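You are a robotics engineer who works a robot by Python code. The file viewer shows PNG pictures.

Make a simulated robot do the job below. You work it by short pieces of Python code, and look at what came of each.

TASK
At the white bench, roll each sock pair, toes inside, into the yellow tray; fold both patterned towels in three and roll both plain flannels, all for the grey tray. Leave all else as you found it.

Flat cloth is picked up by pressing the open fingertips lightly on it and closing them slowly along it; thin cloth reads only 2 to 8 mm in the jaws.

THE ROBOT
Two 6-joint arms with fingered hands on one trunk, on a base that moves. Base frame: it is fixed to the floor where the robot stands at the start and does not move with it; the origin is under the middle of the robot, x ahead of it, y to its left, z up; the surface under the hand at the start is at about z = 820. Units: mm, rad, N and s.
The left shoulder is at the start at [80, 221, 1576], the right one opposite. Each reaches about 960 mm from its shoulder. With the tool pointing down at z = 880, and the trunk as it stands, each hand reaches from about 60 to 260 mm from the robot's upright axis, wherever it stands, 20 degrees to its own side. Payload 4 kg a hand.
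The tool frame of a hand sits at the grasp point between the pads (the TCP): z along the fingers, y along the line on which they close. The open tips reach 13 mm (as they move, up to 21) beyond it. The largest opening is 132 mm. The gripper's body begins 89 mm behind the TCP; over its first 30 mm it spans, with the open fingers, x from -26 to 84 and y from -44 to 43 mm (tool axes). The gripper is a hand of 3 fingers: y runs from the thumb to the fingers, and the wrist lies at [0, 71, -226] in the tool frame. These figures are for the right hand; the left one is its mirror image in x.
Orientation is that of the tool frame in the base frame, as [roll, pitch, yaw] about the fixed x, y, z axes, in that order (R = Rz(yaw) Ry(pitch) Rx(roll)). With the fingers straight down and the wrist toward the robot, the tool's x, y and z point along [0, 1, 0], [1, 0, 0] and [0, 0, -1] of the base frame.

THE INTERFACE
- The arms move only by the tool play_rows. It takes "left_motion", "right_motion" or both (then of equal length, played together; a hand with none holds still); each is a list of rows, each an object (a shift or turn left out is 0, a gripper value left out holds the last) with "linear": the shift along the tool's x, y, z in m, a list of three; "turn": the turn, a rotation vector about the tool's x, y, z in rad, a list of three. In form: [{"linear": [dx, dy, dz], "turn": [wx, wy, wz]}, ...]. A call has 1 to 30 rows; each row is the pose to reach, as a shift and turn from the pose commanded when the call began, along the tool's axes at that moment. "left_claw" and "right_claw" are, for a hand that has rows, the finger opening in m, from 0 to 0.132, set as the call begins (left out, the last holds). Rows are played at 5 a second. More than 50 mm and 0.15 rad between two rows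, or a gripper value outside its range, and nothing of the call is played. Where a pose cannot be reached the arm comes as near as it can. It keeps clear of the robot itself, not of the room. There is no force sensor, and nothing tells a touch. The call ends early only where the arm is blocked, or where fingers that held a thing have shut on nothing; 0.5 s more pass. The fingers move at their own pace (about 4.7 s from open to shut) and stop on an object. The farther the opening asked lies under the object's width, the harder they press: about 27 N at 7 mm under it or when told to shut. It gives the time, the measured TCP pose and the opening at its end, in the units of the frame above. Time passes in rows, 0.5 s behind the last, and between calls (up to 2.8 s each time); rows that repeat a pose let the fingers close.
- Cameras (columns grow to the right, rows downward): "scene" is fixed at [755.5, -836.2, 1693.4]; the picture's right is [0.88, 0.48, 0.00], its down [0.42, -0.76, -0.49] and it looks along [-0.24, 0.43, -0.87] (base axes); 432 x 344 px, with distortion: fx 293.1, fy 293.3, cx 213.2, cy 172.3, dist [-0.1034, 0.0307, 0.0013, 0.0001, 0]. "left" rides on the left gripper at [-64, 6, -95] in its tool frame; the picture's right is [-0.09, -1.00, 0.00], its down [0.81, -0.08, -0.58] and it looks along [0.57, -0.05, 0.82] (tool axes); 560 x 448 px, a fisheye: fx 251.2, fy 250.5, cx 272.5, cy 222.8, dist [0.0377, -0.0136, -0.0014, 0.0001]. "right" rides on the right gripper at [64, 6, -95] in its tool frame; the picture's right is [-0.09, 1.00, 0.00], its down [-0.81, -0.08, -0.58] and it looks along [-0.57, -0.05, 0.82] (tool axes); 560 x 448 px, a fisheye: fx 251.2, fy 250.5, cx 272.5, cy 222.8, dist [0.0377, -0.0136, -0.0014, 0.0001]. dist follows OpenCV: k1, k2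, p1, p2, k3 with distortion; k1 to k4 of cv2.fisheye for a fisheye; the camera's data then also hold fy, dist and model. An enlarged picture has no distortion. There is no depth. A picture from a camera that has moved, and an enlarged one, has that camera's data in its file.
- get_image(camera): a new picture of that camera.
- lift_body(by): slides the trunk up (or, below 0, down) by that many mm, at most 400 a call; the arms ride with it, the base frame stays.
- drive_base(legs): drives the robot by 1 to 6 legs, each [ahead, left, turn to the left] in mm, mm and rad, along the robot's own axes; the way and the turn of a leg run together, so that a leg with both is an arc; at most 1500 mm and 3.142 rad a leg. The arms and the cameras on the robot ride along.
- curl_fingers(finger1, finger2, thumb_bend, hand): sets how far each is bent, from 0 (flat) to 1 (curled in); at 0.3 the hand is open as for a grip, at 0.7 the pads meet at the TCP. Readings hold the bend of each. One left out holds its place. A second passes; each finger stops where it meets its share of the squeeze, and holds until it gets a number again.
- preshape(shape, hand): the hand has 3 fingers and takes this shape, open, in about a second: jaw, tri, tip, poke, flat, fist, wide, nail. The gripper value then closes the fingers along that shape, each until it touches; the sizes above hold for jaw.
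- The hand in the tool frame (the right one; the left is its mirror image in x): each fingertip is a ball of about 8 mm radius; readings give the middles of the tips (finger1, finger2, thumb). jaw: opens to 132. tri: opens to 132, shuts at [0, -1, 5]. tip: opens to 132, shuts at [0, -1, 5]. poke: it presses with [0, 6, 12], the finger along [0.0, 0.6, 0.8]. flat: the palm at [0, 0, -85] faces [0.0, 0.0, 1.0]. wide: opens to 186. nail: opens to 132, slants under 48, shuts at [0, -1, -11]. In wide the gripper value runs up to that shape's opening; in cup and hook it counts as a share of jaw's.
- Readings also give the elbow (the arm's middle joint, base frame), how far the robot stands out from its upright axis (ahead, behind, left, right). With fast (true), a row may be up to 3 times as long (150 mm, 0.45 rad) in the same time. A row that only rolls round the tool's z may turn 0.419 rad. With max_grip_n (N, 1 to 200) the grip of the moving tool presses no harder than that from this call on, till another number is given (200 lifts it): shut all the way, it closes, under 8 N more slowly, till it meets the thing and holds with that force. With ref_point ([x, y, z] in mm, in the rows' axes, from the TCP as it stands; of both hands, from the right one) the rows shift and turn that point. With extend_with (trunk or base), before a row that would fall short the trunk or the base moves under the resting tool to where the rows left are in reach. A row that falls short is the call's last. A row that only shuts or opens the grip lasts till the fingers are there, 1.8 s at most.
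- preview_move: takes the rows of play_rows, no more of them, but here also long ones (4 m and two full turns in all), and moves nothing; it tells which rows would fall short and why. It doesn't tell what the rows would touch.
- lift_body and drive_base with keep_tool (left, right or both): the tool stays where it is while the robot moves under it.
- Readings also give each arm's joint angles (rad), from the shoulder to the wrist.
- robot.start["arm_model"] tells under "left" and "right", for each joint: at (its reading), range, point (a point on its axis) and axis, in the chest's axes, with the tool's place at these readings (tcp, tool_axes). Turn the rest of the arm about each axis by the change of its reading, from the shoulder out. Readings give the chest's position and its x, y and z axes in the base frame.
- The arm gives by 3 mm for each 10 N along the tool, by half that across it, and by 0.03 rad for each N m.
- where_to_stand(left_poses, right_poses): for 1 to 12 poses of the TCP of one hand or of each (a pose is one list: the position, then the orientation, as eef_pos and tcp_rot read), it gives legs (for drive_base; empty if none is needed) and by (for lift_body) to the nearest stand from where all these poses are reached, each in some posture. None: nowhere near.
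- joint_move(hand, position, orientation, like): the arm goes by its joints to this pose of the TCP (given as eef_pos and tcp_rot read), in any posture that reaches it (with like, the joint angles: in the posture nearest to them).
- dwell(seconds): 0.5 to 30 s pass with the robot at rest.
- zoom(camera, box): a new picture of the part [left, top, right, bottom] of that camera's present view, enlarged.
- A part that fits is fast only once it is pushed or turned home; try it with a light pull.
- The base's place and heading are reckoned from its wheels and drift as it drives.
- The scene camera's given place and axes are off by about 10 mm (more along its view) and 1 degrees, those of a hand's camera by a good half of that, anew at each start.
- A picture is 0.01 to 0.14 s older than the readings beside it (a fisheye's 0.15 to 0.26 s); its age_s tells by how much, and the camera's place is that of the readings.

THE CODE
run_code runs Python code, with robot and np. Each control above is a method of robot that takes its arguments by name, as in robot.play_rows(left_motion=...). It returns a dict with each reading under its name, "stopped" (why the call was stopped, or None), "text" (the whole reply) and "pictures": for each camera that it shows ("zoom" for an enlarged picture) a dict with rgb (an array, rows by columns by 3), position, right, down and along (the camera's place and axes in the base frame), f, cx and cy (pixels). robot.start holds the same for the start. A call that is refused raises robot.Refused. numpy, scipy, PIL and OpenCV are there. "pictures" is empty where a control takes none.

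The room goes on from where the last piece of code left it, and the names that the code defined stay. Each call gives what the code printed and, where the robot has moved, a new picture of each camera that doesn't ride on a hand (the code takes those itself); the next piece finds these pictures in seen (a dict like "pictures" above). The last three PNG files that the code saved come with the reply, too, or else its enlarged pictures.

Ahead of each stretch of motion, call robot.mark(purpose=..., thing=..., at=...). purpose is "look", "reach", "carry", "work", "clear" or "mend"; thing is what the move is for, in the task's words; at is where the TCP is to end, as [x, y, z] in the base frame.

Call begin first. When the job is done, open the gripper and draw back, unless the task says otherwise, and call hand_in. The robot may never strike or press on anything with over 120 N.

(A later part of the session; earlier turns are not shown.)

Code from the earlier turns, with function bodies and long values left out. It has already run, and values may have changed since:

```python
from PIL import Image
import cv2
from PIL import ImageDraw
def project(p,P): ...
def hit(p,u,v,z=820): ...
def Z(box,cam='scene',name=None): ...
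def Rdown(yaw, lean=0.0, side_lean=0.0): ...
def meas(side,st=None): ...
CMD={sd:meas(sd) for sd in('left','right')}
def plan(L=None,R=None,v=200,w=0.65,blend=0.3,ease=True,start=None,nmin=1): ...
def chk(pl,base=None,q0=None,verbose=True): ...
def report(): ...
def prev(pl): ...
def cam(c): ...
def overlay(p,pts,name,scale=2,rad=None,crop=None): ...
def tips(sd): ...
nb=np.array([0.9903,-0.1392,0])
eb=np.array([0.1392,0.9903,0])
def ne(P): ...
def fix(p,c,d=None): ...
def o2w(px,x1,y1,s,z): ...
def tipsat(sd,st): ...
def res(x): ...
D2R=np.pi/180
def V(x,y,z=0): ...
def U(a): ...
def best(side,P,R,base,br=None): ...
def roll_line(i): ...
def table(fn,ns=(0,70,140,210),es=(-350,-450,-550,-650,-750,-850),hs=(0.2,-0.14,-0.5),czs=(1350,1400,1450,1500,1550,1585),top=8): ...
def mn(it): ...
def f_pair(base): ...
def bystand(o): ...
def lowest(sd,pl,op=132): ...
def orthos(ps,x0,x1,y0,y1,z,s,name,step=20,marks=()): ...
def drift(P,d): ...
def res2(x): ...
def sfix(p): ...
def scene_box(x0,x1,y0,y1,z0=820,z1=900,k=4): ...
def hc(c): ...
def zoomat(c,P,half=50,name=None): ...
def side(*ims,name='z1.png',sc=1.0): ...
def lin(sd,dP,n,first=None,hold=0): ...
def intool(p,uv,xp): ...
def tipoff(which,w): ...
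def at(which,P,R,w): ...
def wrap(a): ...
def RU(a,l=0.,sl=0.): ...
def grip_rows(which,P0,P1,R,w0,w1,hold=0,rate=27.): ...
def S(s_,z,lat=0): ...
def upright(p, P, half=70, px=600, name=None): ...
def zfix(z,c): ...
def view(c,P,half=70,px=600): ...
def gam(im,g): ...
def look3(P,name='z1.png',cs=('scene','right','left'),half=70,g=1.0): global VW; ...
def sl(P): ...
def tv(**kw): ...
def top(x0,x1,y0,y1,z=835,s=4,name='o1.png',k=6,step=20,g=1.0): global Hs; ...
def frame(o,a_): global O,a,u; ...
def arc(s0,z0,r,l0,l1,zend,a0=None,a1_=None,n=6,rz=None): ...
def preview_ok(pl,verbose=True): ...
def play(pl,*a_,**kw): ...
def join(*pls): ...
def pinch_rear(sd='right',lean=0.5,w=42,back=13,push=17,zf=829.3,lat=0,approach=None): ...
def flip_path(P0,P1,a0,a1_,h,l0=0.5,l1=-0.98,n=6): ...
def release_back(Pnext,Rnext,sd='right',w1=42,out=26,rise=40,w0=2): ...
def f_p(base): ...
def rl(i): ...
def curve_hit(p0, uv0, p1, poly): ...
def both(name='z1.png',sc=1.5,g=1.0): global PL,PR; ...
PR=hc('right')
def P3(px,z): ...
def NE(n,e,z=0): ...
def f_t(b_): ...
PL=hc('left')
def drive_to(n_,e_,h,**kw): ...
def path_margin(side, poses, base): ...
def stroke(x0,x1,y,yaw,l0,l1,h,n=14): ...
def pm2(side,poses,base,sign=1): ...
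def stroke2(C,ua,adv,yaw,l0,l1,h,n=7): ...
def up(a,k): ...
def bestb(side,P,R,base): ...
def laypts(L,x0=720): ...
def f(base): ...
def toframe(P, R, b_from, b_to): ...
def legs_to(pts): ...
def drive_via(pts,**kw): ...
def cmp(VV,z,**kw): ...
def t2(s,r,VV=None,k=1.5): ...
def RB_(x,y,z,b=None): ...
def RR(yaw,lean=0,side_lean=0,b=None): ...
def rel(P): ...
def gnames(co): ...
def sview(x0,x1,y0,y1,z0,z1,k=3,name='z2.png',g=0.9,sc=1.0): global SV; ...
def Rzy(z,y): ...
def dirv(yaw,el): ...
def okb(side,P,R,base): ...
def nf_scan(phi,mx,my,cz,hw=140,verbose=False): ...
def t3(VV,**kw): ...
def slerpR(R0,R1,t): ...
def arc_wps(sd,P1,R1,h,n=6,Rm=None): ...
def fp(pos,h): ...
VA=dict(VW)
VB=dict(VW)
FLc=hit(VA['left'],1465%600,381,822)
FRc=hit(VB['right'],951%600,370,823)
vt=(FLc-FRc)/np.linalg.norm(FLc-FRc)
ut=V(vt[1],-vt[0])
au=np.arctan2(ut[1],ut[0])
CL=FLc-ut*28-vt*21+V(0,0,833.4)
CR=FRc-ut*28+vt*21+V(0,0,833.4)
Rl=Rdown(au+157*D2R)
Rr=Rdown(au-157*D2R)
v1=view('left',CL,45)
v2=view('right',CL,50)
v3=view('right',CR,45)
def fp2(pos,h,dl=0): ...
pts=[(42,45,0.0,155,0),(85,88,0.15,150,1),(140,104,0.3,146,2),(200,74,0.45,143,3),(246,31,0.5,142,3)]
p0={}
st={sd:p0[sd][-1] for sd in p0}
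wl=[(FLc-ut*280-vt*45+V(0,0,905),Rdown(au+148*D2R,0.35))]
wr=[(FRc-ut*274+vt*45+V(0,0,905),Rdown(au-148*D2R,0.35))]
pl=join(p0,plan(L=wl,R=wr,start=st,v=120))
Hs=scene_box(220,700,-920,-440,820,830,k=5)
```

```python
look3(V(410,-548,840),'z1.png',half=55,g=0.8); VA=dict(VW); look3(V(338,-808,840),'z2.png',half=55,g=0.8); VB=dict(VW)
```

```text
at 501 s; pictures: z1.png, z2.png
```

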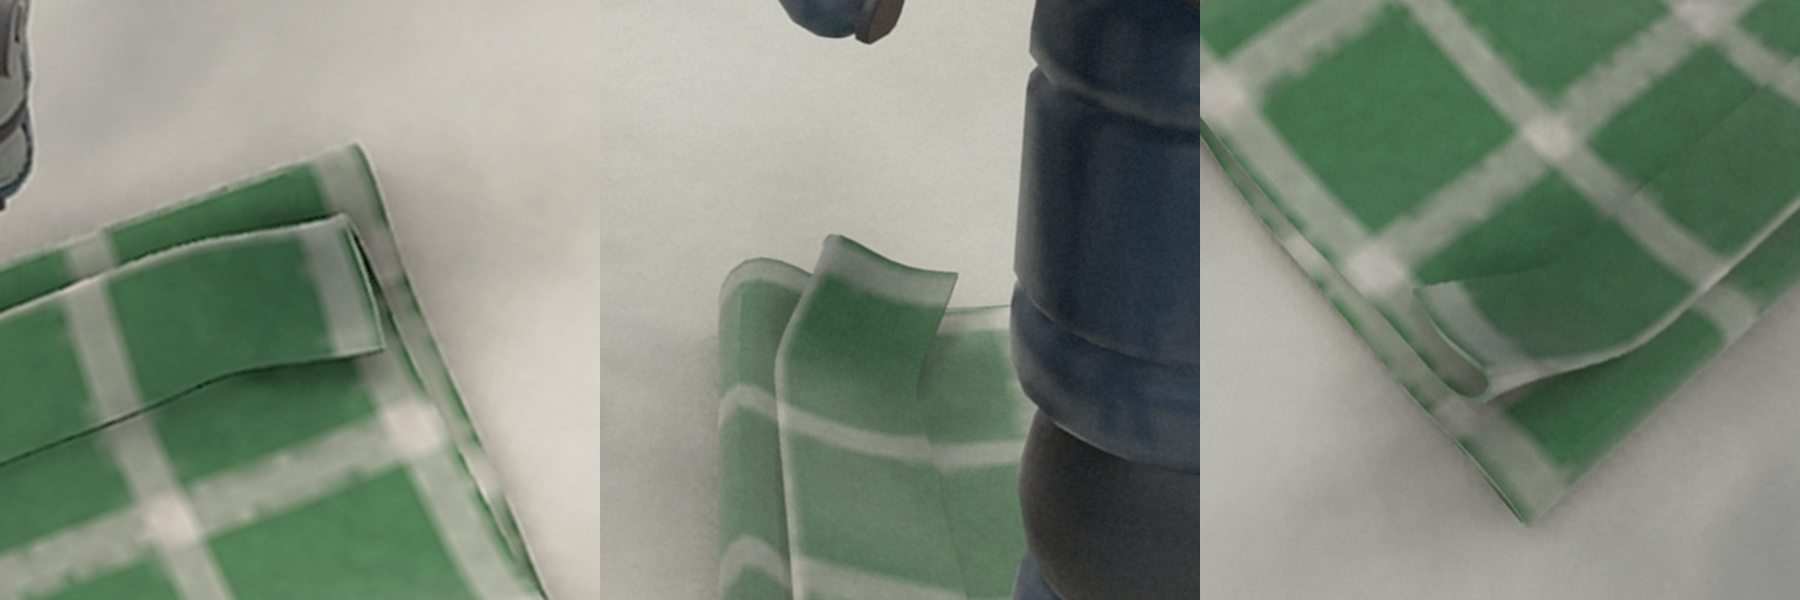

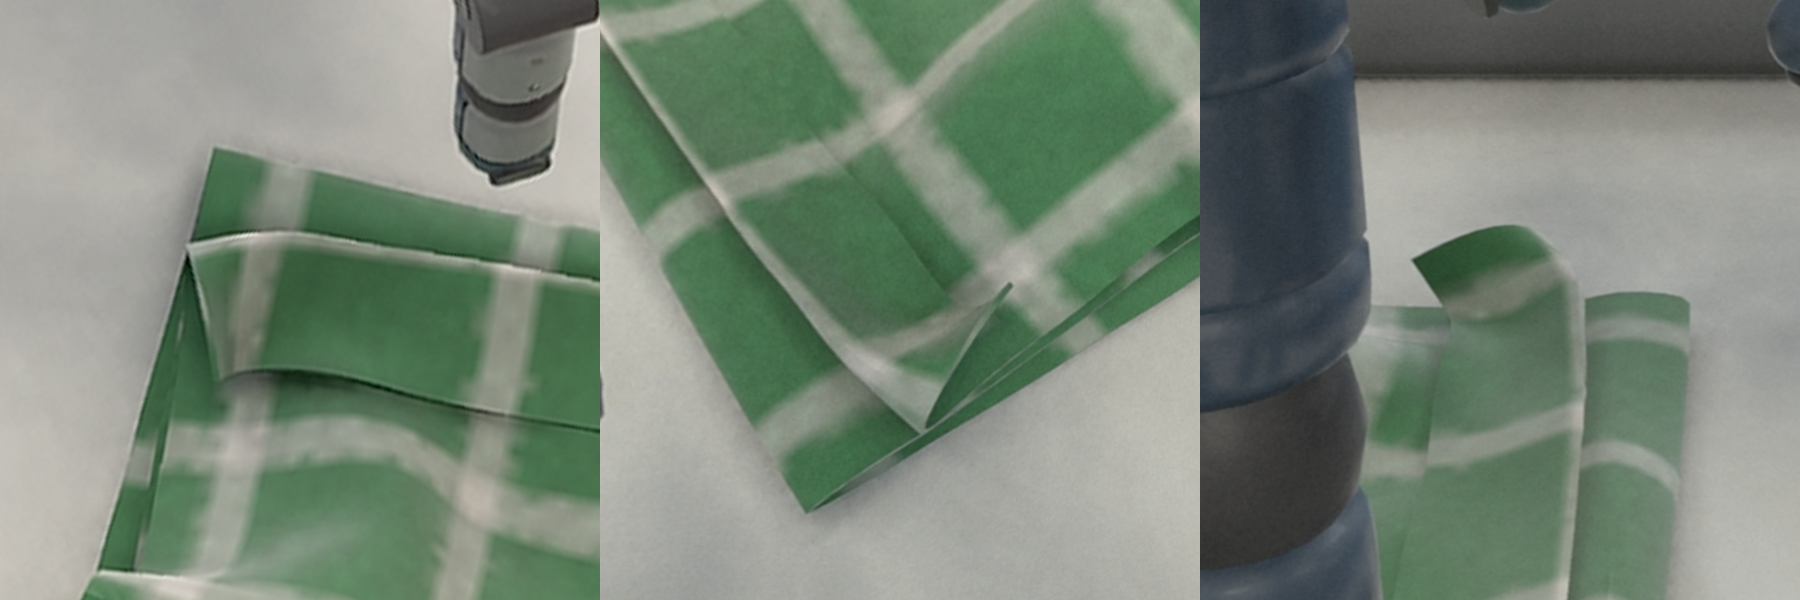

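```python
def pv(P): 
    P=np.array(P); return (round(float((FLc-P)@ut),1),round(float((FLc-P)@vt),1),round(float(P[2]),1))
for nm,VV,kw in(('L corner',VA,dict(scene=(384,348),right=(957,274),left=(1413,287))),('L ridge',VA,dict(scene=(347,215),right=(833,235),left=(1483,398))),
  ('L edge@2',VA,dict(scene=(120,420),right=(932,442),left=(1625,205))),('L ridge@2',VA,dict(scene=(83,283),right=(783,420),left=(1715,280))),('L crease1',VA,dict(scene=(358,145),left=(1530,523))),
  ('L cross',VA,dict(scene=(412,428),right=(985,322),left=(1377,268))),('L cross2',VA,dict(scene=(172,520),right=(985,455),left=(1550,137))),
  ('R corner',VB,dict(scene=(223,380),right=(1012,285),left=(1412,260))),('R ridge',VB,dict(scene=(188,246),right=(926,431),left=(1520,227))),
  ('R edge@6',VB,dict(scene=(500,415),right=(835,155),left=(1428,455))),('R ridge@6',VB,dict(scene=(518,270),right=(725,200),left=(1578,412))),('R crease1',VB,dict(scene=(215,147),right=(808,513))),
  ('R cross',VB,dict(scene=(243,445),right=(1010,268),left=(1395,335))),('R cross6',VB,dict(scene=(478,495),right=(888,118),left=(1385,462)))):
    X,e=t3(VV,**kw); print(nm,X,pv(X),e)
```

```text
L corner [ 425.4 -541.3  839.2] (225.1, -0.6, 839.2) [1.5 1.3 0.6]
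L ridge [ 402.9 -530.7  845.8] (249.6, -4.8, 845.8) [1.7 1.3 1.6]
L edge@2 [ 402.9 -583.9  828.3] (235.5, 46.5, 828.3) [2.2 1.7 1.2]
L ridge@2 [ 379.1 -575.3  834.1] (260.7, 44.5, 834.1) [1.  0.5 0.7]
L crease1 [ 385.6 -517.1  830.1] (269.9, -13.4, 830.1) [1.6 1.6]
L cross [ 435.1 -542.7  828. ] (215.4, -1.8, 828.0) [3.6 5.1 2.1]
L cross2 [ 420.  -587.2  825.4] (218.1, 45.1, 825.4) [5.3 8.8 4.4]
R corner [ 353.6 -822.1  842. ] (219.9, 289.2, 842.0) [1.2 0.5 1. ]
R ridge [ 327.2 -828.8  843.5] (243.5, 302.7, 843.5) [1.  4.6 4.2]
R edge@6 [ 356.1 -772.2  828.6] (230.7, 240.4, 828.6) [1.2 0.3 1.3]
R ridge@6 [ 331.  -767.8  837.5] (256.0, 242.8, 837.5) [1.  0.3 0.9]
R crease1 [ 300.  -821.9  829.7] (271.6, 303.2, 829.7) [0.8 0.8]
R cross [ 359.7 -817.9  829. ] (215.1, 283.5, 829.0) [2.4 1.8 3. ]
R cross6 [ 368.1 -775.2  826.8] (218.3, 240.1, 826.8) [4.1 3.1 6.1]
at 501 s; pictures: none, as the robot has not moved
```

```python
c2l=V(512,-556,0); c2r=V(413,-854,0); v2=(c2l-c2r)/np.linalg.norm(c2l-c2r); u2=V(v2[1],-v2[0]); a2_=np.arctan2(u2[1],u2[0])
Rl=Rdown(a2_+155*D2R,-0.08); Rr=Rdown(a2_-155*D2R,-0.08)
Fl=c2l-u2*35-v2*42+V(0,0,832); Fr=c2r-u2*35+v2*42+V(0,0,832)
pl=plan(L=[at('f',Fl-u2*10+V(0,0,52),Rl,38),at('f',Fl+V(0,0,25),Rl,38),at('f',Fl,Rl,38)],R=[at('f',Fr-u2*10+V(0,0,52),Rr,38),at('f',Fr+V(0,0,25),Rr,38),at('f',Fr,Rr,38)],v=140); chk(pl)
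robot.mark(purpose='reach',thing='folded green towel, by its far crease',at=[float(v) for v in Fl])
play(pl,lc=38,rc=38); print(tips('left').round(1),tips('right').round(1))
v1=view('left',Fl+u2*20,55); v2_=view('right',Fr+u2*20,55); v3=view('right',Fl+u2*20,55); side(*[gam(v['rgb'],0.8) for v in(v1,v2_,v3)],name='z2.png')
```

```text
left rows 9 min margin 0.14 at 5 [-0.24 -0.04  1.68  0.16 -1.04  2.86] end [-0.23 -0.01  1.52  0.18 -0.91  2.83] max dq 0.13 elbow zmin 1124
right rows 9 min margin -0.02 at 5 [-0.29 -0.05  1.69  0.07 -1.03  3.02] end [-0.29 -0.02  1.53  0.08 -0.9   3.  ] max dq 0.17 elbow zmin 1124
left rows 9 min margin 0.14 at 5 [-0.24 -0.04  1.68  0.16 -1.04  2.86] end [-0.23 -0.01  1.52  0.18 -0.91  2.83] max dq 0.13 elbow zmin 1124
right rows 9 min margin -0.02 at 5 [-0.29 -0.05  1.69  0.07 -1.03  3.02] end [-0.29 -0.02  1.53  0.08 -0.9   3.  ] max dq 0.17 elbow zmin 1124
Traceback (most recent call last):
  File "code167", line 6, in <module>
    play(pl,lc=38,rc=38); print(tips('left').round(1),tips('right').round(1))
    ~~~~^^^^^^^^^^^^^^^^
  File "code47", line 12, in play
    return _play(pl,*a_,**kw)
  File "code10", line 9, in play
    chk(pl); raise RuntimeError('margin')
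             ^^^^^^^^^^^^^^^^^^^^^^^^^^^^
RuntimeError: margin
at 501 s; pictures: scene
```

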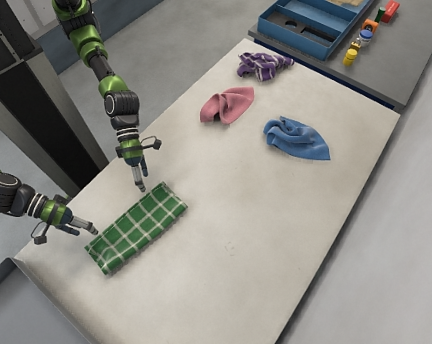

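```python
Rl=Rdown(a2_+152*D2R,-0.08); Rr=Rdown(a2_-146*D2R,-0.08)
Fl=c2l-u2*34-v2*40+V(0,0,832); Fr=c2r-u2*33+v2*38+V(0,0,832)
pl=plan(L=[at('f',Fl-u2*10+V(0,0,52),Rl,39),at('f',Fl+V(0,0,25),Rl,39),at('f',Fl,Rl,39)],R=[at('f',Fr-u2*10+V(0,0,52),Rr,40),at('f',Fr+V(0,0,25),Rr,40),at('f',Fr,Rr,40)],v=140); chk(pl)
play(pl,lc=39,rc=40); print(tips('left').round(1),tips('right').round(1))
v1=view('left',Fl+u2*20,55); v2_=view('right',Fr+u2*20,55); v3=view('right',Fl+u2*20,55); side(*[gam(v['rgb'],0.8) for v in(v1,v2_,v3)],name='z2.png')
```

```text
left rows 9 min margin 0.21 at 5 [-0.23 -0.04  1.68  0.2  -1.05  2.79] end [-0.22 -0.    1.51  0.22 -0.92  2.76] max dq 0.13 elbow zmin 1124
right rows 9 min margin 0.19 at 5 [-0.27 -0.05  1.69  0.19 -1.05  2.81] end [-0.26 -0.02  1.52  0.21 -0.92  2.78] max dq 0.12 elbow zmin 1124
  left [ 487.4 -604.4  836.8] err [ 1.1 -1.   2. ] 0.006 w 37.7 q [-0.22 -0.01  1.53  0.23 -0.92  2.75] |  right [ 422.1 -800.   836.5] err [ 1.2 -0.1  1.8] 0.005 w 39.6 q [-0.27 -0.02  1.54  0.21 -0.92  2.78] | t 503.1
[[ 477.3 -576.   832.9]
 [ 459.1 -592.5  833.4]
 [ 506.3 -622.5  831.4]] [[ 398.  -818.6  833.9]
 [ 391.3 -796.1  833.7]
 [ 448.8 -792.1  830.6]]
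at 503 s; pictures: scene, z2.png
```

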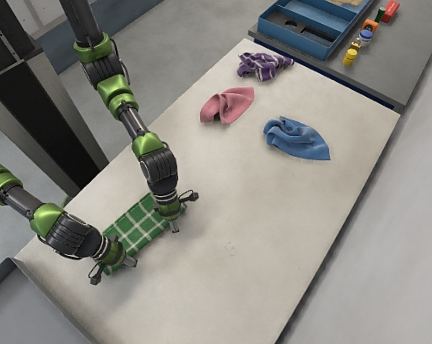

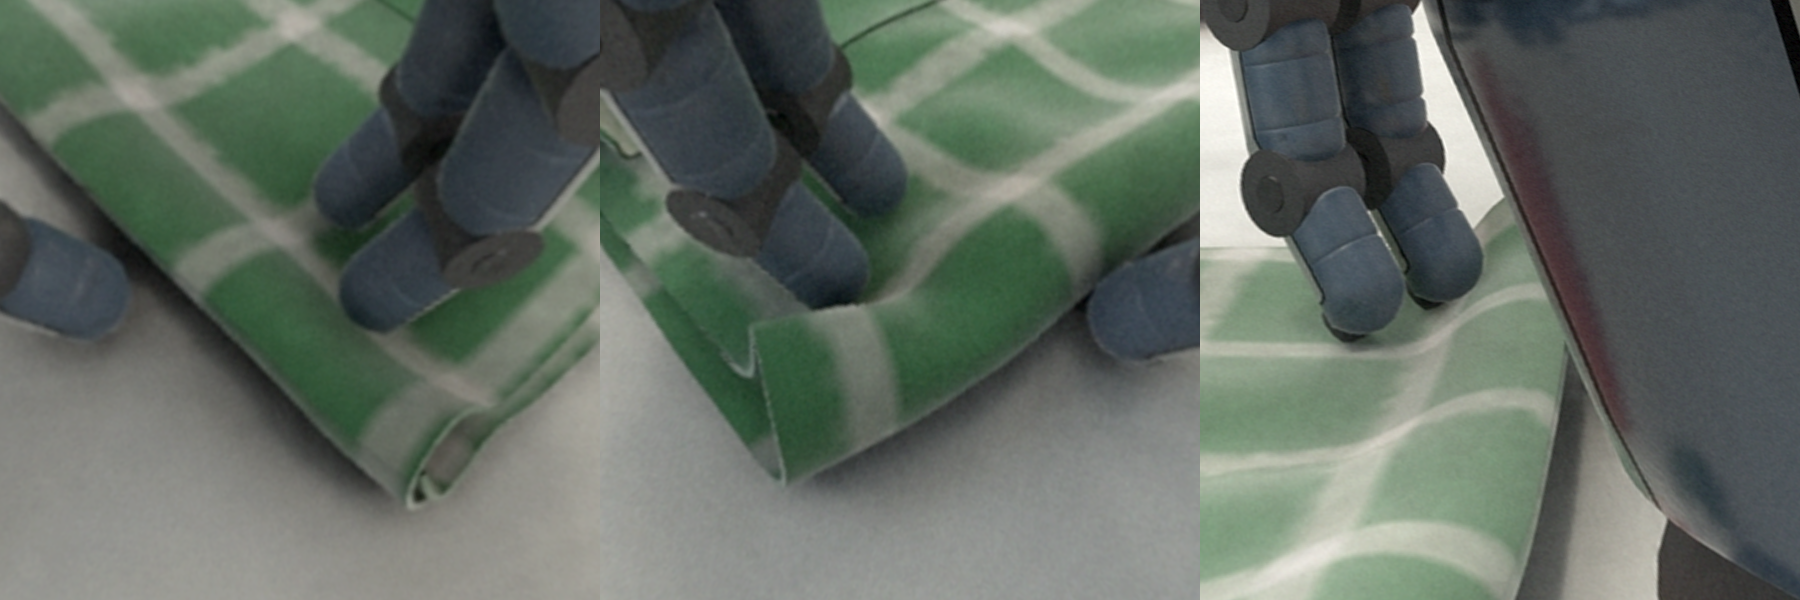

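```python
robot.mark(purpose='carry',thing='folded green towel, to the grey tray',at=[float(v) for v in NE(430,-1124,845)])
pl=join({'left':grip_rows('f',Fl,Fl+u2*5+V(0,0,0.8),Rl,39,0,hold=1)},{'right':grip_rows('f',Fr,Fr+u2*5+V(0,0,0.8),Rr,40,0,hold=1)})
play(pl,lc=0,rc=0)
hwp=np.linalg.norm(CMD['left'][0]-CMD['right'][0])/2; print(hwp,rel(CMD['left'][0]),rel(CMD['right'][0]))
v1=view('left',Fl+u2*10,55); v2_=view('right',Fr+u2*10,55); side(*[gam(v['rgb'],0.8) for v in(v1,v2_)],name='z2.png')
```

```text
left [ 478.5 -592.9  837.8] err [ 0.9 -2.   0.7] 0.004 w 0.0 q [-0.2  -0.05  1.57  0.23 -0.94  2.74] |  right [ 408.1 -806.9  838. ] err [ 1.6 -0.   0.9] 0.005 w 0.0 q [-0.25 -0.06  1.58  0.22 -0.93  2.76] | t 505.7
113.70048476732642 [475.04540699 122.35794189 837.14469098] [ 466.55822569 -104.88459088  837.14469098]
at 506 s; pictures: scene, z2.png
```

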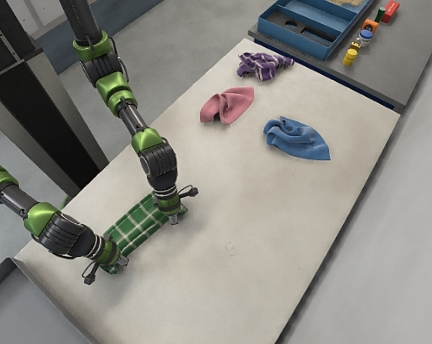

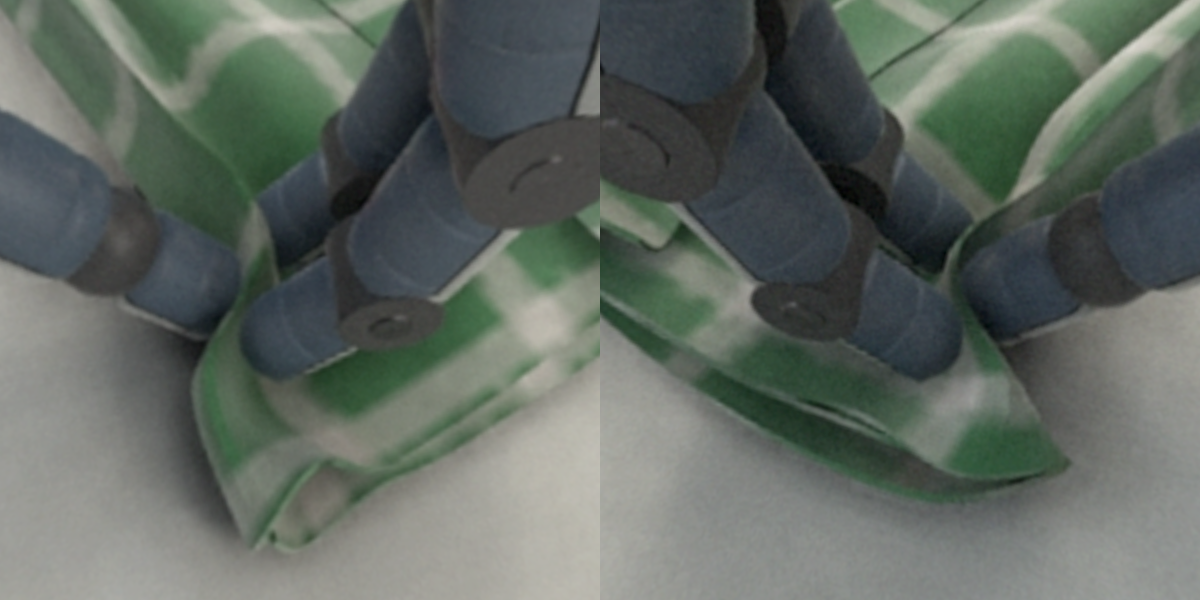

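```python
hwp=113.2
pl=plan(L=[(RB_(435,hwp+5,925),RR(146,0.0)),(RB_(420,hwp,1050),RR(143,0.25))],R=[(RB_(430,-hwp+5,925),RR(-144,0.0)),(RB_(420,-hwp,1050),RR(-143,0.25))],v=170); chk(pl); play(pl)
both(g=0.8); look3(RB_(420,0,980),'z2.png',half=170,g=0.8)
```

```text
left rows 10 min margin 0.22 at 9 [-0.14 -0.31  2.34  0.44 -1.19  2.66] end [-0.14 -0.31  2.34  0.44 -1.19  2.66] max dq 0.12 elbow zmin 1123
right rows 10 min margin 0.22 at 9 [-0.13 -0.31  2.35  0.45 -1.2   2.64] end [-0.13 -0.31  2.35  0.45 -1.2   2.64] max dq 0.12 elbow zmin 1123
  left [ 422.7 -585.9 1049.9] err [ 0.5 -1.5 -0.1] 0.003 w 0.0 q [-0.14 -0.31  2.35  0.44 -1.19  2.66] |  right [ 360.5 -801.9 1049.6] err [ 1.1  0.  -0.4] 0.000 w 0.0 q [-0.14 -0.31  2.35  0.44 -1.19  2.66] | t 508.3
at 511 s; pictures: scene, z1.png, z2.png
```

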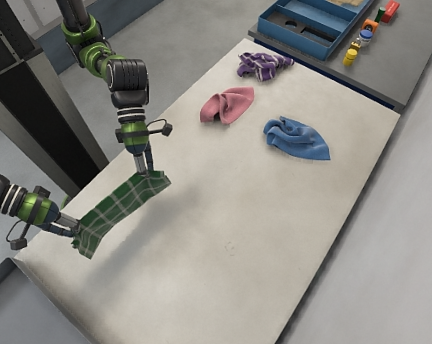

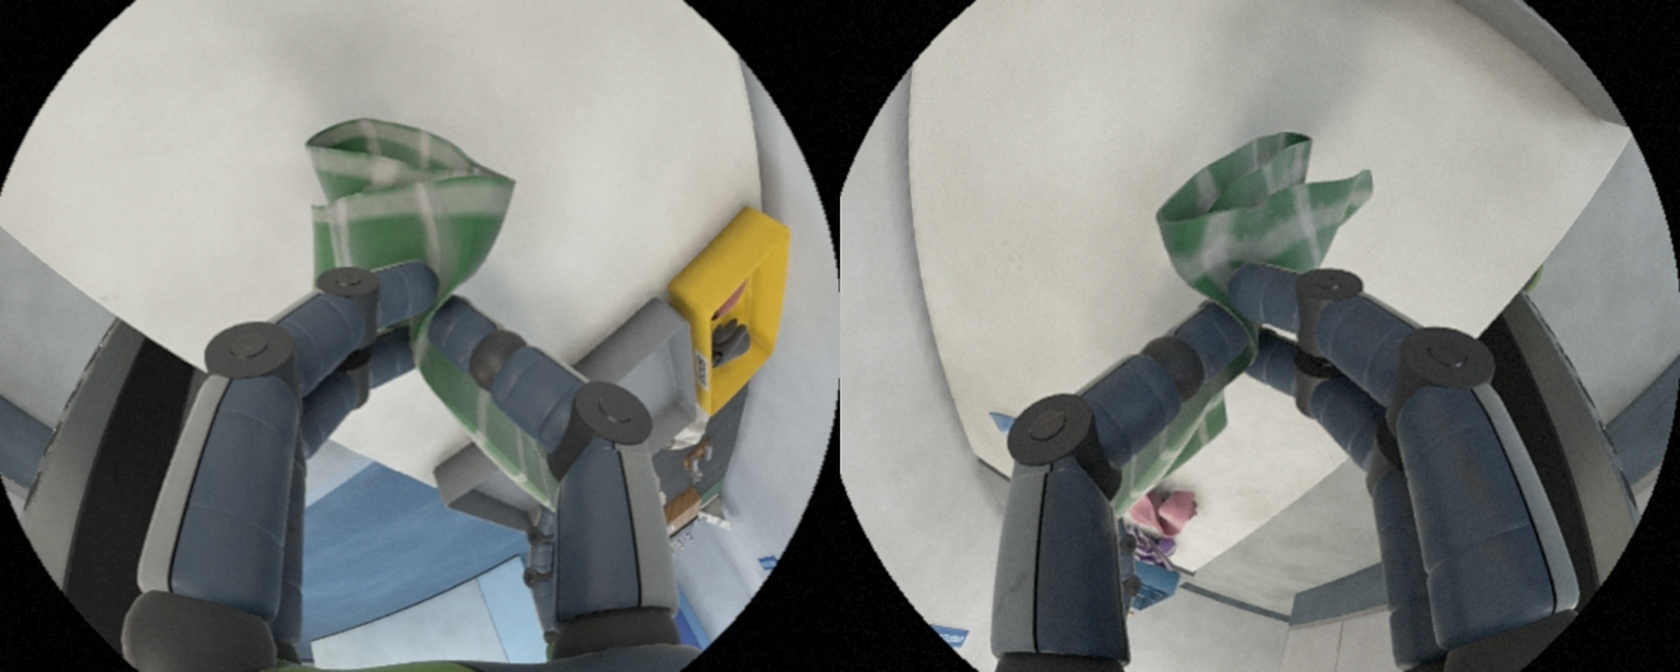

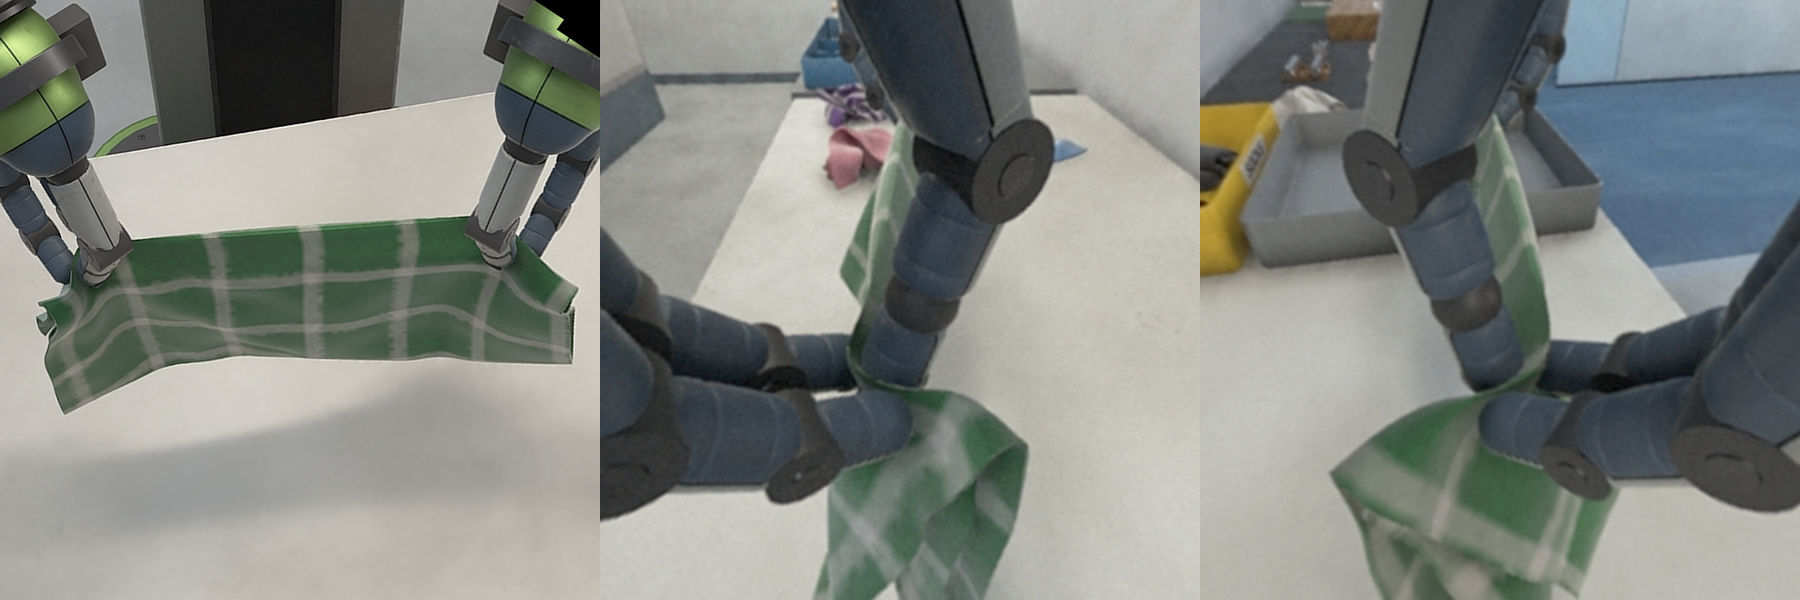

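```python
zl=zfix(Z([185,60,365,204],'left'),'left'); zr=zfix(Z([195,70,375,214],'right'),'right')
side(up(gam(zl['rgb'],0.8),1.5),up(gam(zr['rgb'],0.8),1.5),name='z1.png')
```

```text
at 515 s; pictures: z1.png
```

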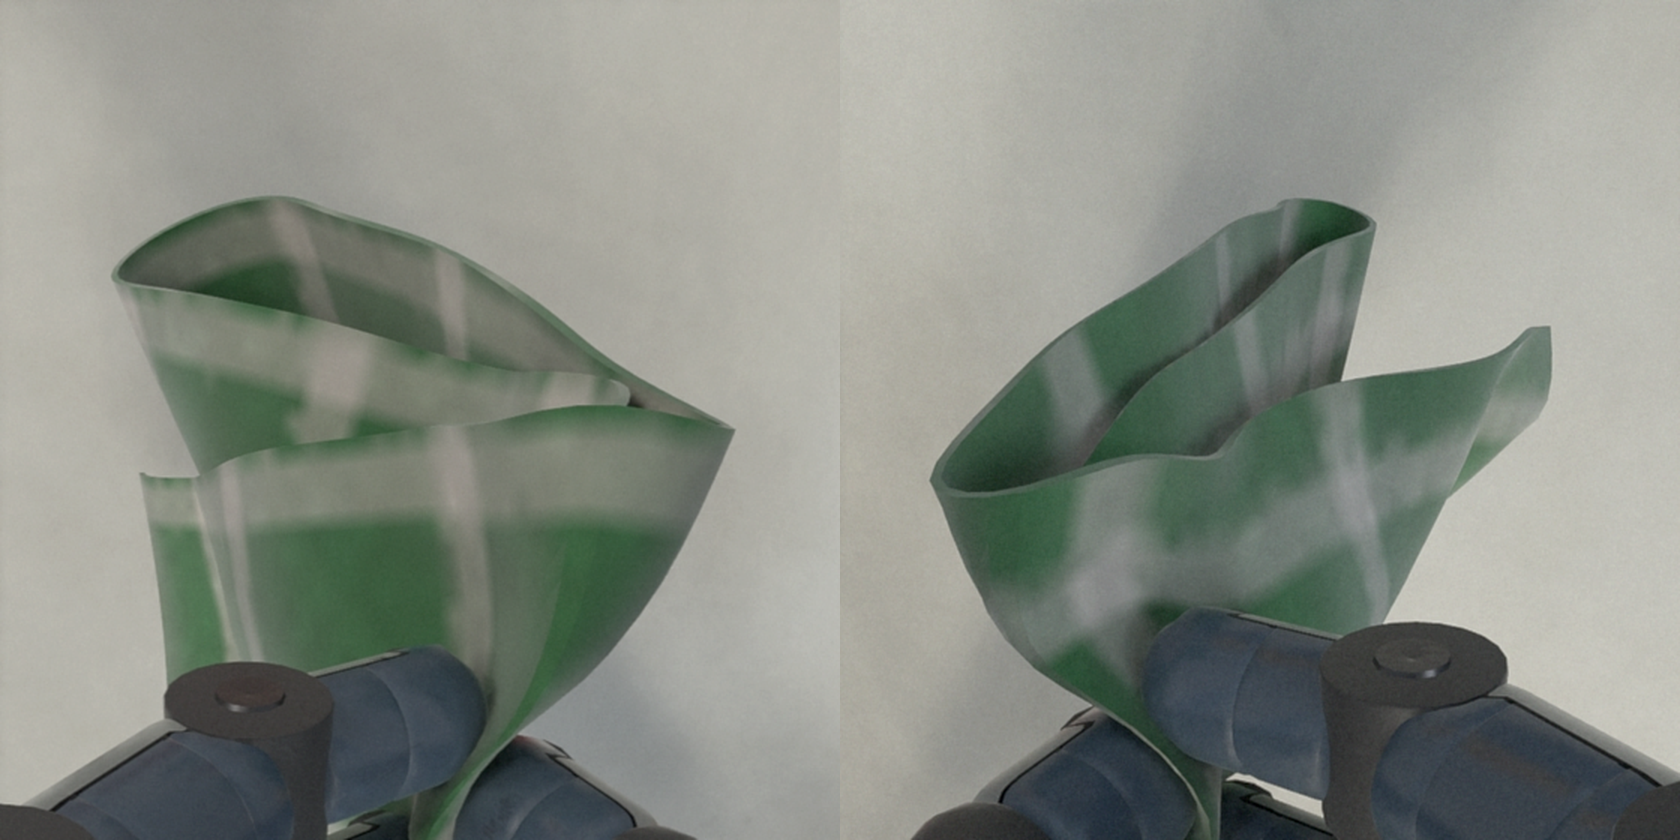

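```python
drive_via([(-20,-800,-0.2),(-50,-1124,-0.14)]); report(); both(g=0.8)
def orthoNE(ps,n0,n1,e0,e1,z,s,name,step=20,marks=()):
    ims=[]
    nn,ee=np.meshgrid(np.linspace(n1,n0,int((n1-n0)*s)),np.linspace(e1,e0,int((e1-e0)*s)),indexing='ij')
    Pw=nn[...,None]*np.r_[nb[:2],0]+ee[...,None]*np.r_[eb[:2],0]; Pw[...,2]=z
    for p in ps:
        uv=project(p,Pw.reshape(-1,3)).reshape(*nn.shape,2).astype(np.float32)
        I=Image.fromarray(cv2.remap(gam(p['rgb'],0.8),uv[...,0],uv[...,1],cv2.INTER_CUBIC)); D=ImageDraw.Draw(I,'RGBA')
        for n_ in range(int(np.ceil(n0/step)*step),int(n1),step): D.line([0,(n1-n_)*s,I.width,(n1-n_)*s],fill=(0,255,255,60)); D.text((0,(n1-n_)*s),str(n_),fill=(255,0,0))
        for k,e_ in enumerate(range(int(np.ceil(e0/step)*step),int(e1),step)): D.line([(e1-e_)*s,0,(e1-e_)*s,I.height],fill=(0,255,255,60)); D.text(((e1-e_)*s,10*(k%2)),str(e_),fill=(255,0,0))
        for m in marks:
            uu,vv=(e1-m[:2]@eb[:2])*s,(n1-m[:2]@nb[:2])*s; D.ellipse([uu-3,vv-3,uu+3,vv+3],outline=(255,255,0))
        ims.append(I)
    Oo=Image.new('RGB',(sum(i.width for i in ims),ims[0].height)); x=0
    for i in ims: Oo.paste(i,(x,0)); x+=i.width
    Oo.save(name)
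orthoNE([PL,PR],240,780,-1360,-890,890,1.9,'o1.png',marks=[meas('left')[0],meas('right')[0]])
```

```text
drive None [-208.3, -1122.2, -0.137] [  -50. -1140.] 521.4
  left [  227.5 -1065.2  1049.6] err [0. 0. 0.] 0.000 w 0.0 q [-0.14 -0.31  2.35  0.44 -1.19  2.66] |  right [  196.6 -1287.7  1050. ] err [0. 0. 0.] 0.000 w 0.0 q [-0.14 -0.31  2.35  0.44 -1.19  2.66] | t 521.4
at 522 s; pictures: scene, z1.png, o1.png
```

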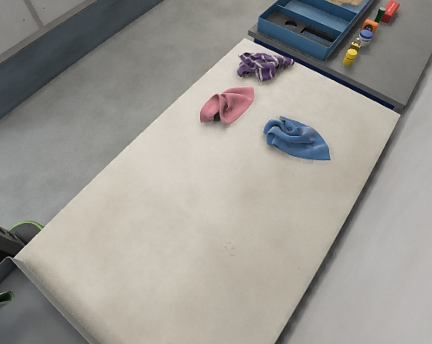

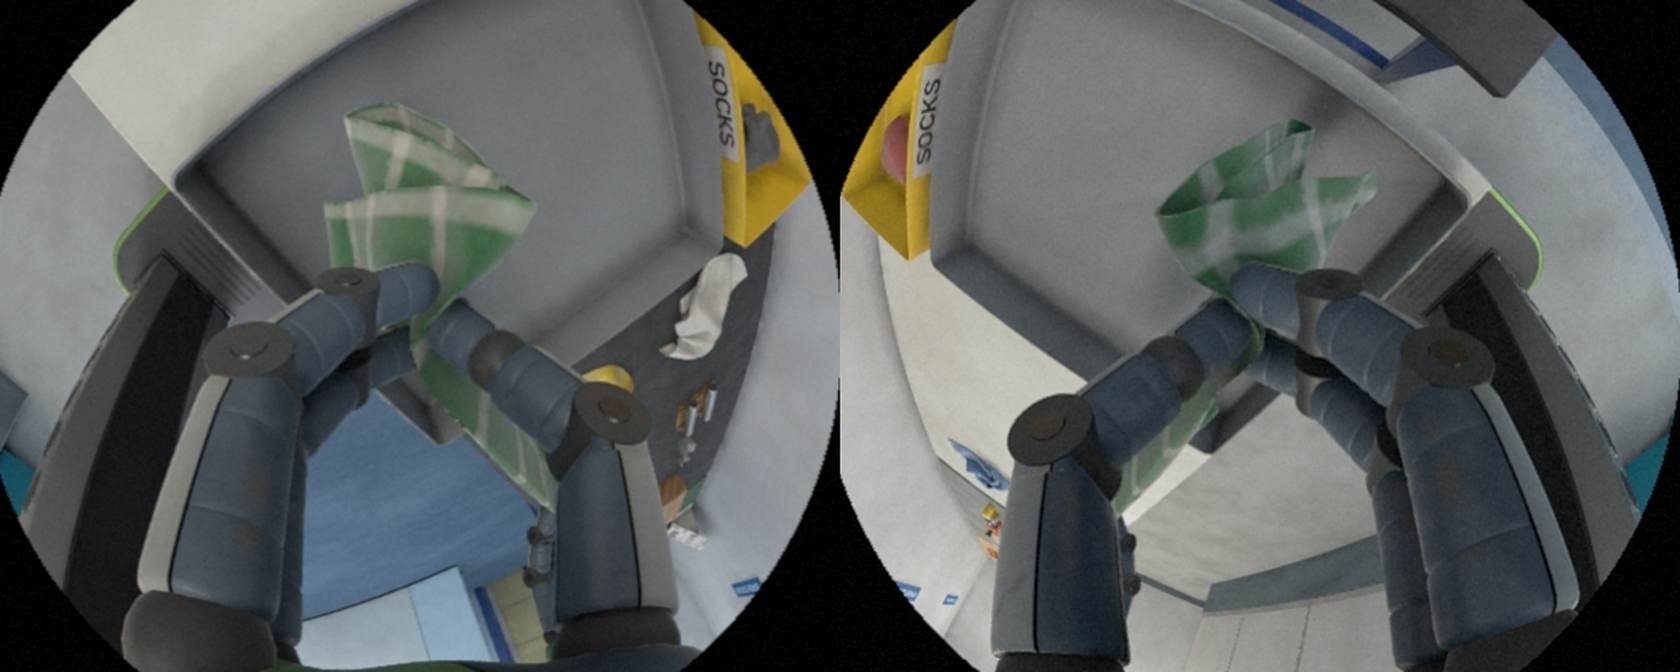

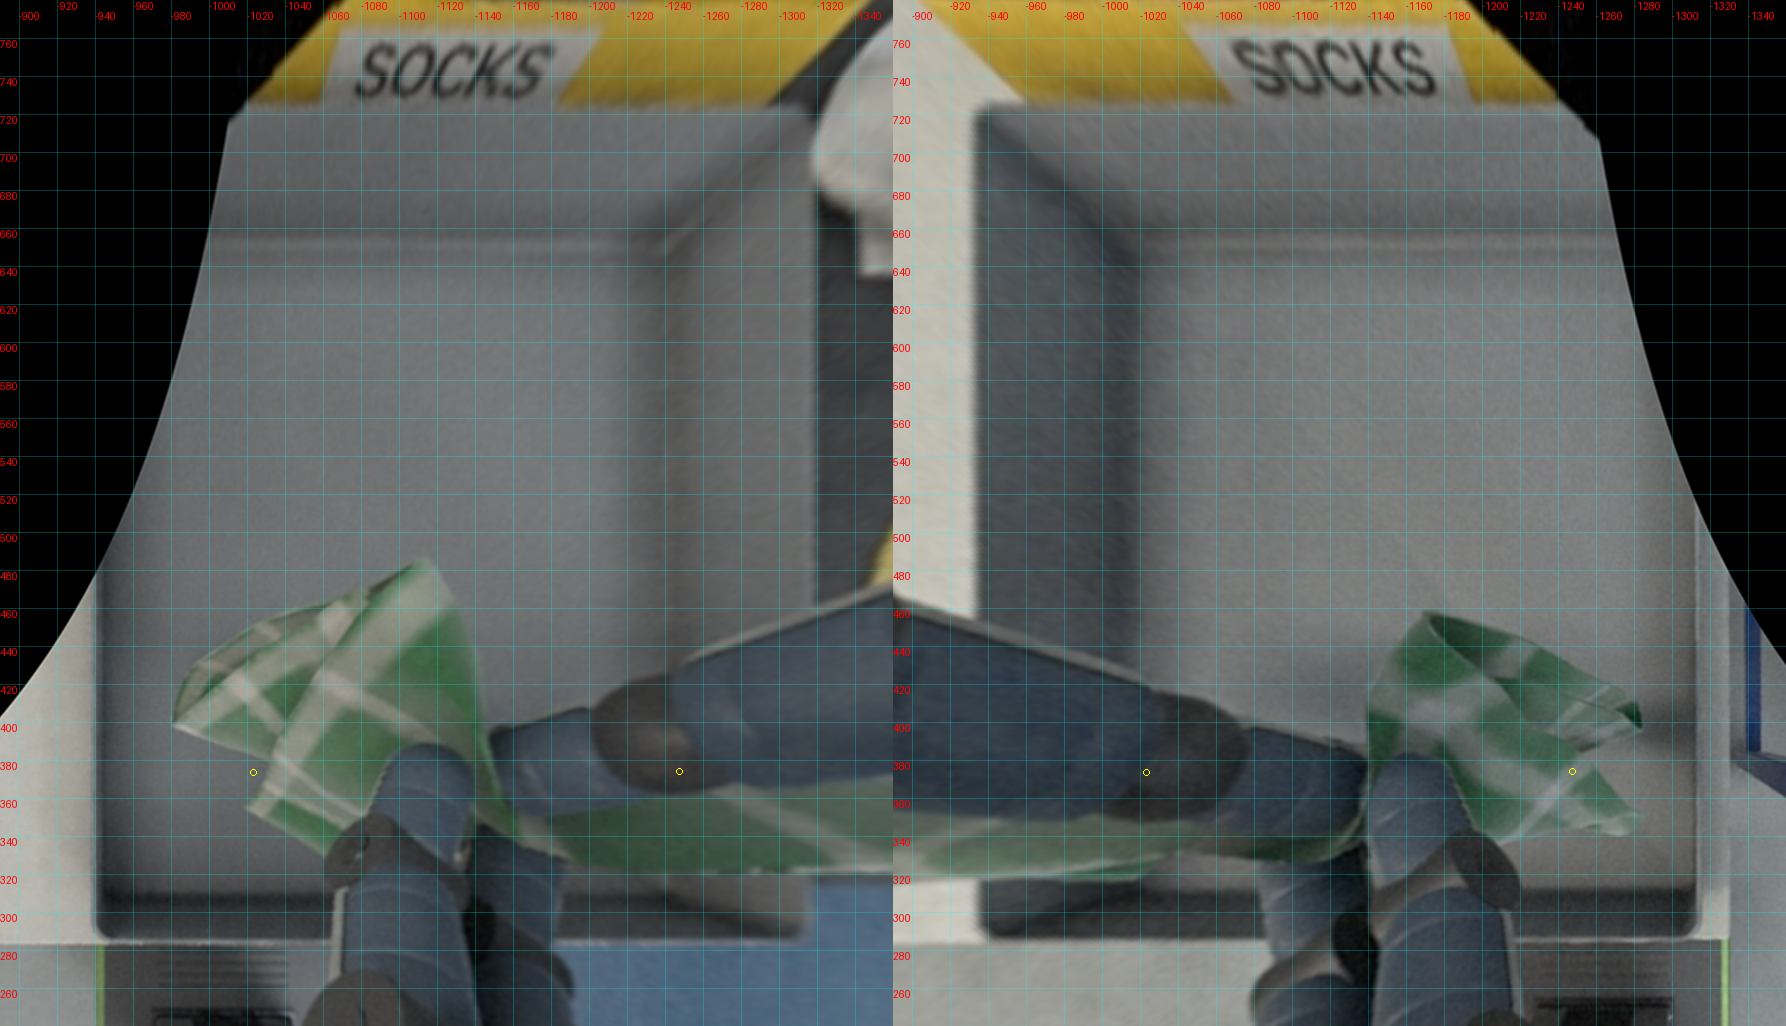

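```python
HBe=np.arctan2(nb[1],nb[0]); ec=-1127
def tp(n_,z,l,y=145,hw=112): return (NE(n_,ec+hw,z),Rdown(HBe+y*D2R,l)),(NE(n_,ec-hw,z),Rdown(HBe-y*D2R,l))
ps=[tp(362,985,-0.05,144),tp(366,945,-0.18),tp(402,892,-0.25),tp(432,848,-0.25)]
pl=plan(L=[p[0] for p in ps],R=[p[1] for p in ps],v=120); chk(pl)
robot.mark(purpose='carry',thing='folded green towel, into the grey tray',at=[float(v) for v in NE(432,ec,848)])
play(pl); both(g=0.75)
orthoNE([PL,PR],260,520,-1330,-920,830,2.2,'o1.png',marks=[meas('left')[0],meas('right')[0]])
```

```text
left rows 12 min margin 0.20 at 5 [-0.27 -0.13  1.96  0.17 -1.35  2.8 ] end [-0.24  0.07  1.49  0.17 -1.14  2.73] max dq 0.10 elbow zmin 1123
right rows 12 min margin 0.17 at 5 [-0.3  -0.13  1.96  0.16 -1.34  2.83] end [-0.26  0.07  1.48  0.16 -1.13  2.76] max dq 0.10 elbow zmin 1123
  left [  285.  -1068.2   848.8] err [-1.5 -2.9  0.8] 0.005 w 0.0 q [-0.24  0.06  1.5   0.17 -1.15  2.73] |  right [  254.8 -1288.4   848.4] err [-0.5 -1.3  0.4] 0.005 w 0.0 q [-0.28  0.07  1.49  0.16 -1.13  2.78] | t 524.9
at 525 s; pictures: scene, z1.png, o1.png
```

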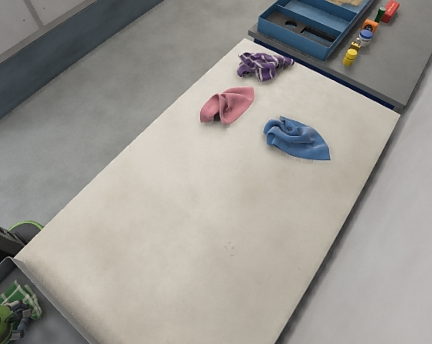

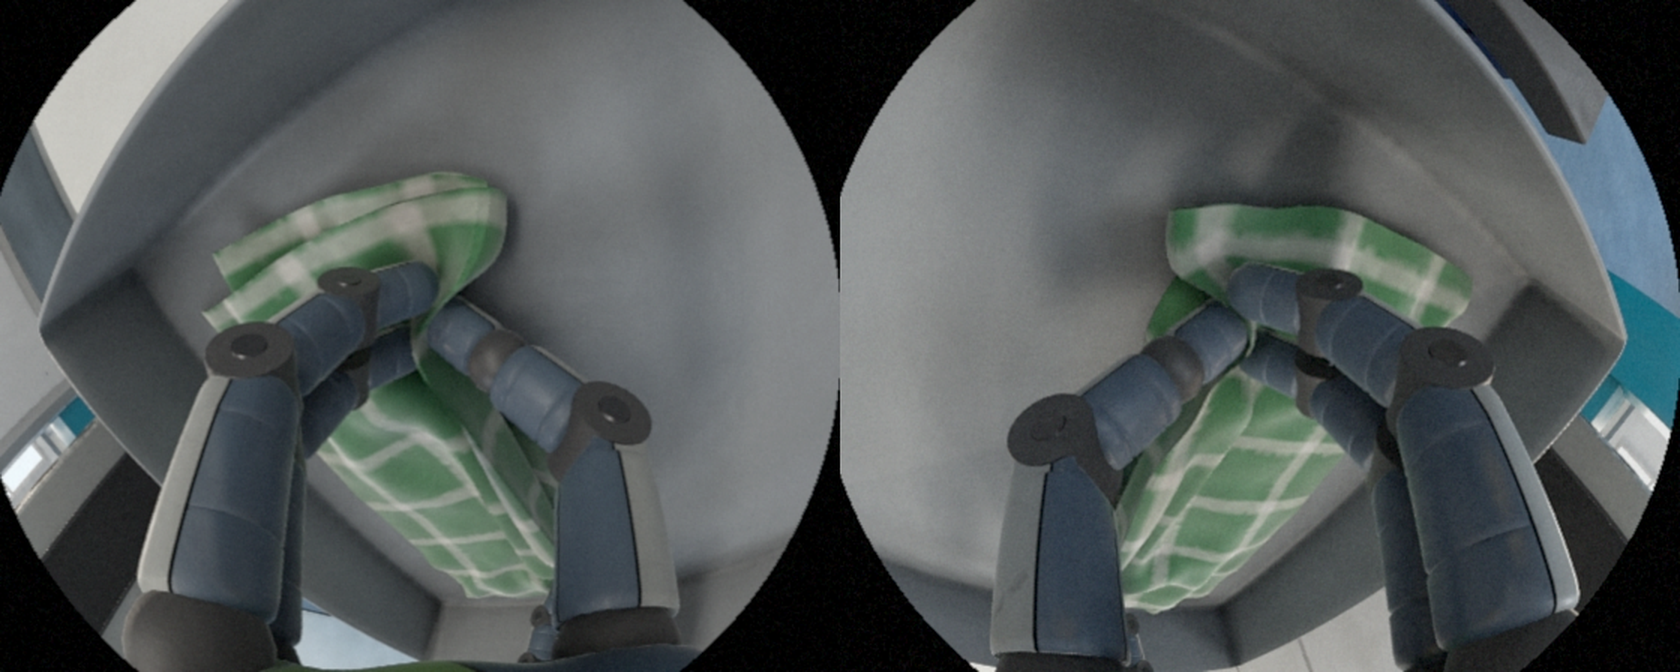

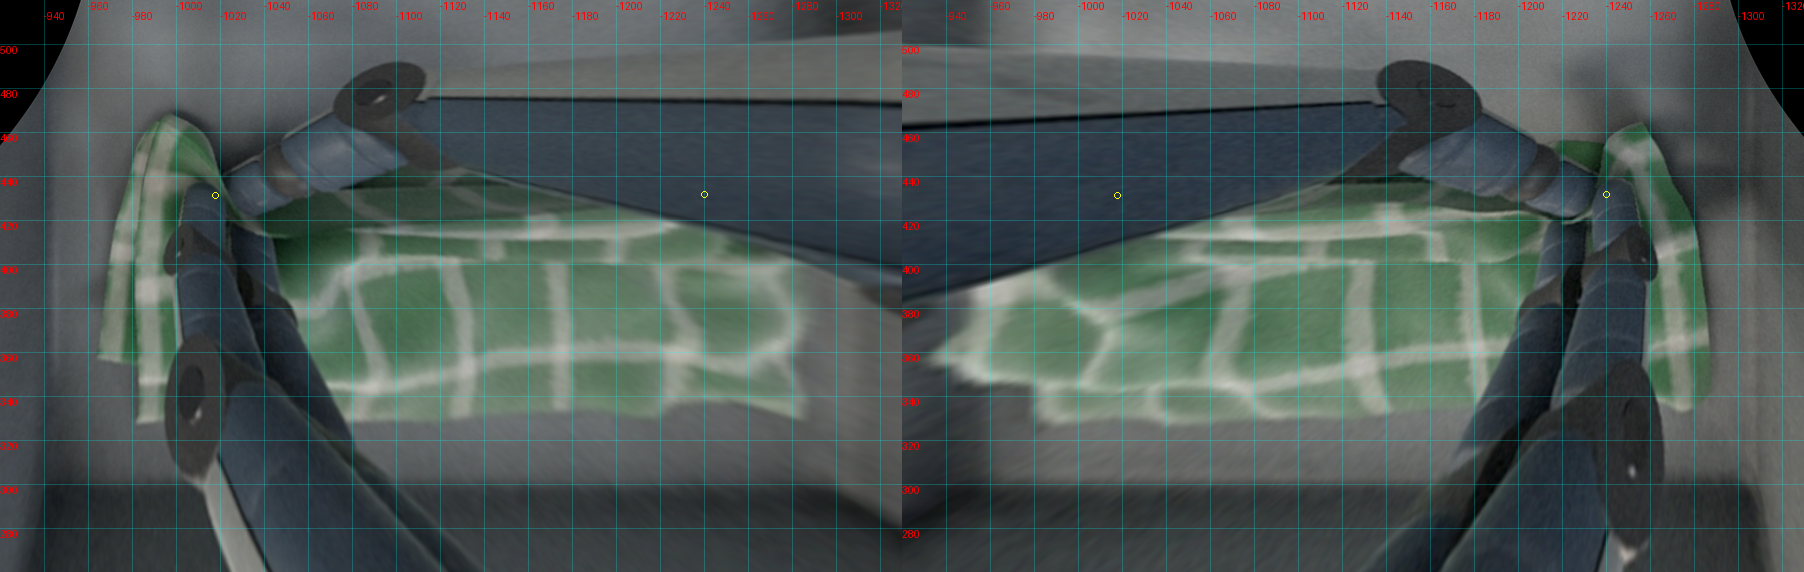

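```python
robot.mark(purpose='clear',thing='folded green towel, in the grey tray',at=[float(v) for v in NE(470,ec,960)])
ps=[tp(447,846,-0.3,145,111)]; play(plan(L=[ps[0][0]],R=[ps[0][1]],v=80),quiet=True)
p0={}
for sd in('left','right'):
    P,R_=CMD[sd]; F=P+R_@tipoff('f',0)
    p0[sd]=[at('f',F+NE(dx,0,dz),R_,min(36,5.4*(i+1))) for i,(dx,dz) in enumerate([(2,1),(5,3),(8,8),(10,16),(11,28),(12,42)])]
st={sd:p0[sd][-1] for sd in p0}; ps=[tp(470,975,0.0,135,118)]
pl=join(p0,plan(L=[ps[0][0]],R=[ps[0][1]],start=st,v=160)); play(pl,lc=40,rc=40)
both(g=0.75); orthoNE([PL,PR],260,560,-1330,-920,830,2.2,'o1.png')
```

```text
left [  324.1 -1067.2   974.9] err [-0.9 -2.6 -0.1] 0.006 w 42.0 q [-0.12  0.04  1.86  0.42 -1.34  2.49] |  right [  291.4 -1300.8   974.9] err [-0.7 -2.5 -0.1] 0.005 w 39.8 q [-0.16  0.04  1.86  0.4  -1.32  2.53] | t 529.0
at 529 s; pictures: scene, z1.png, o1.png
```

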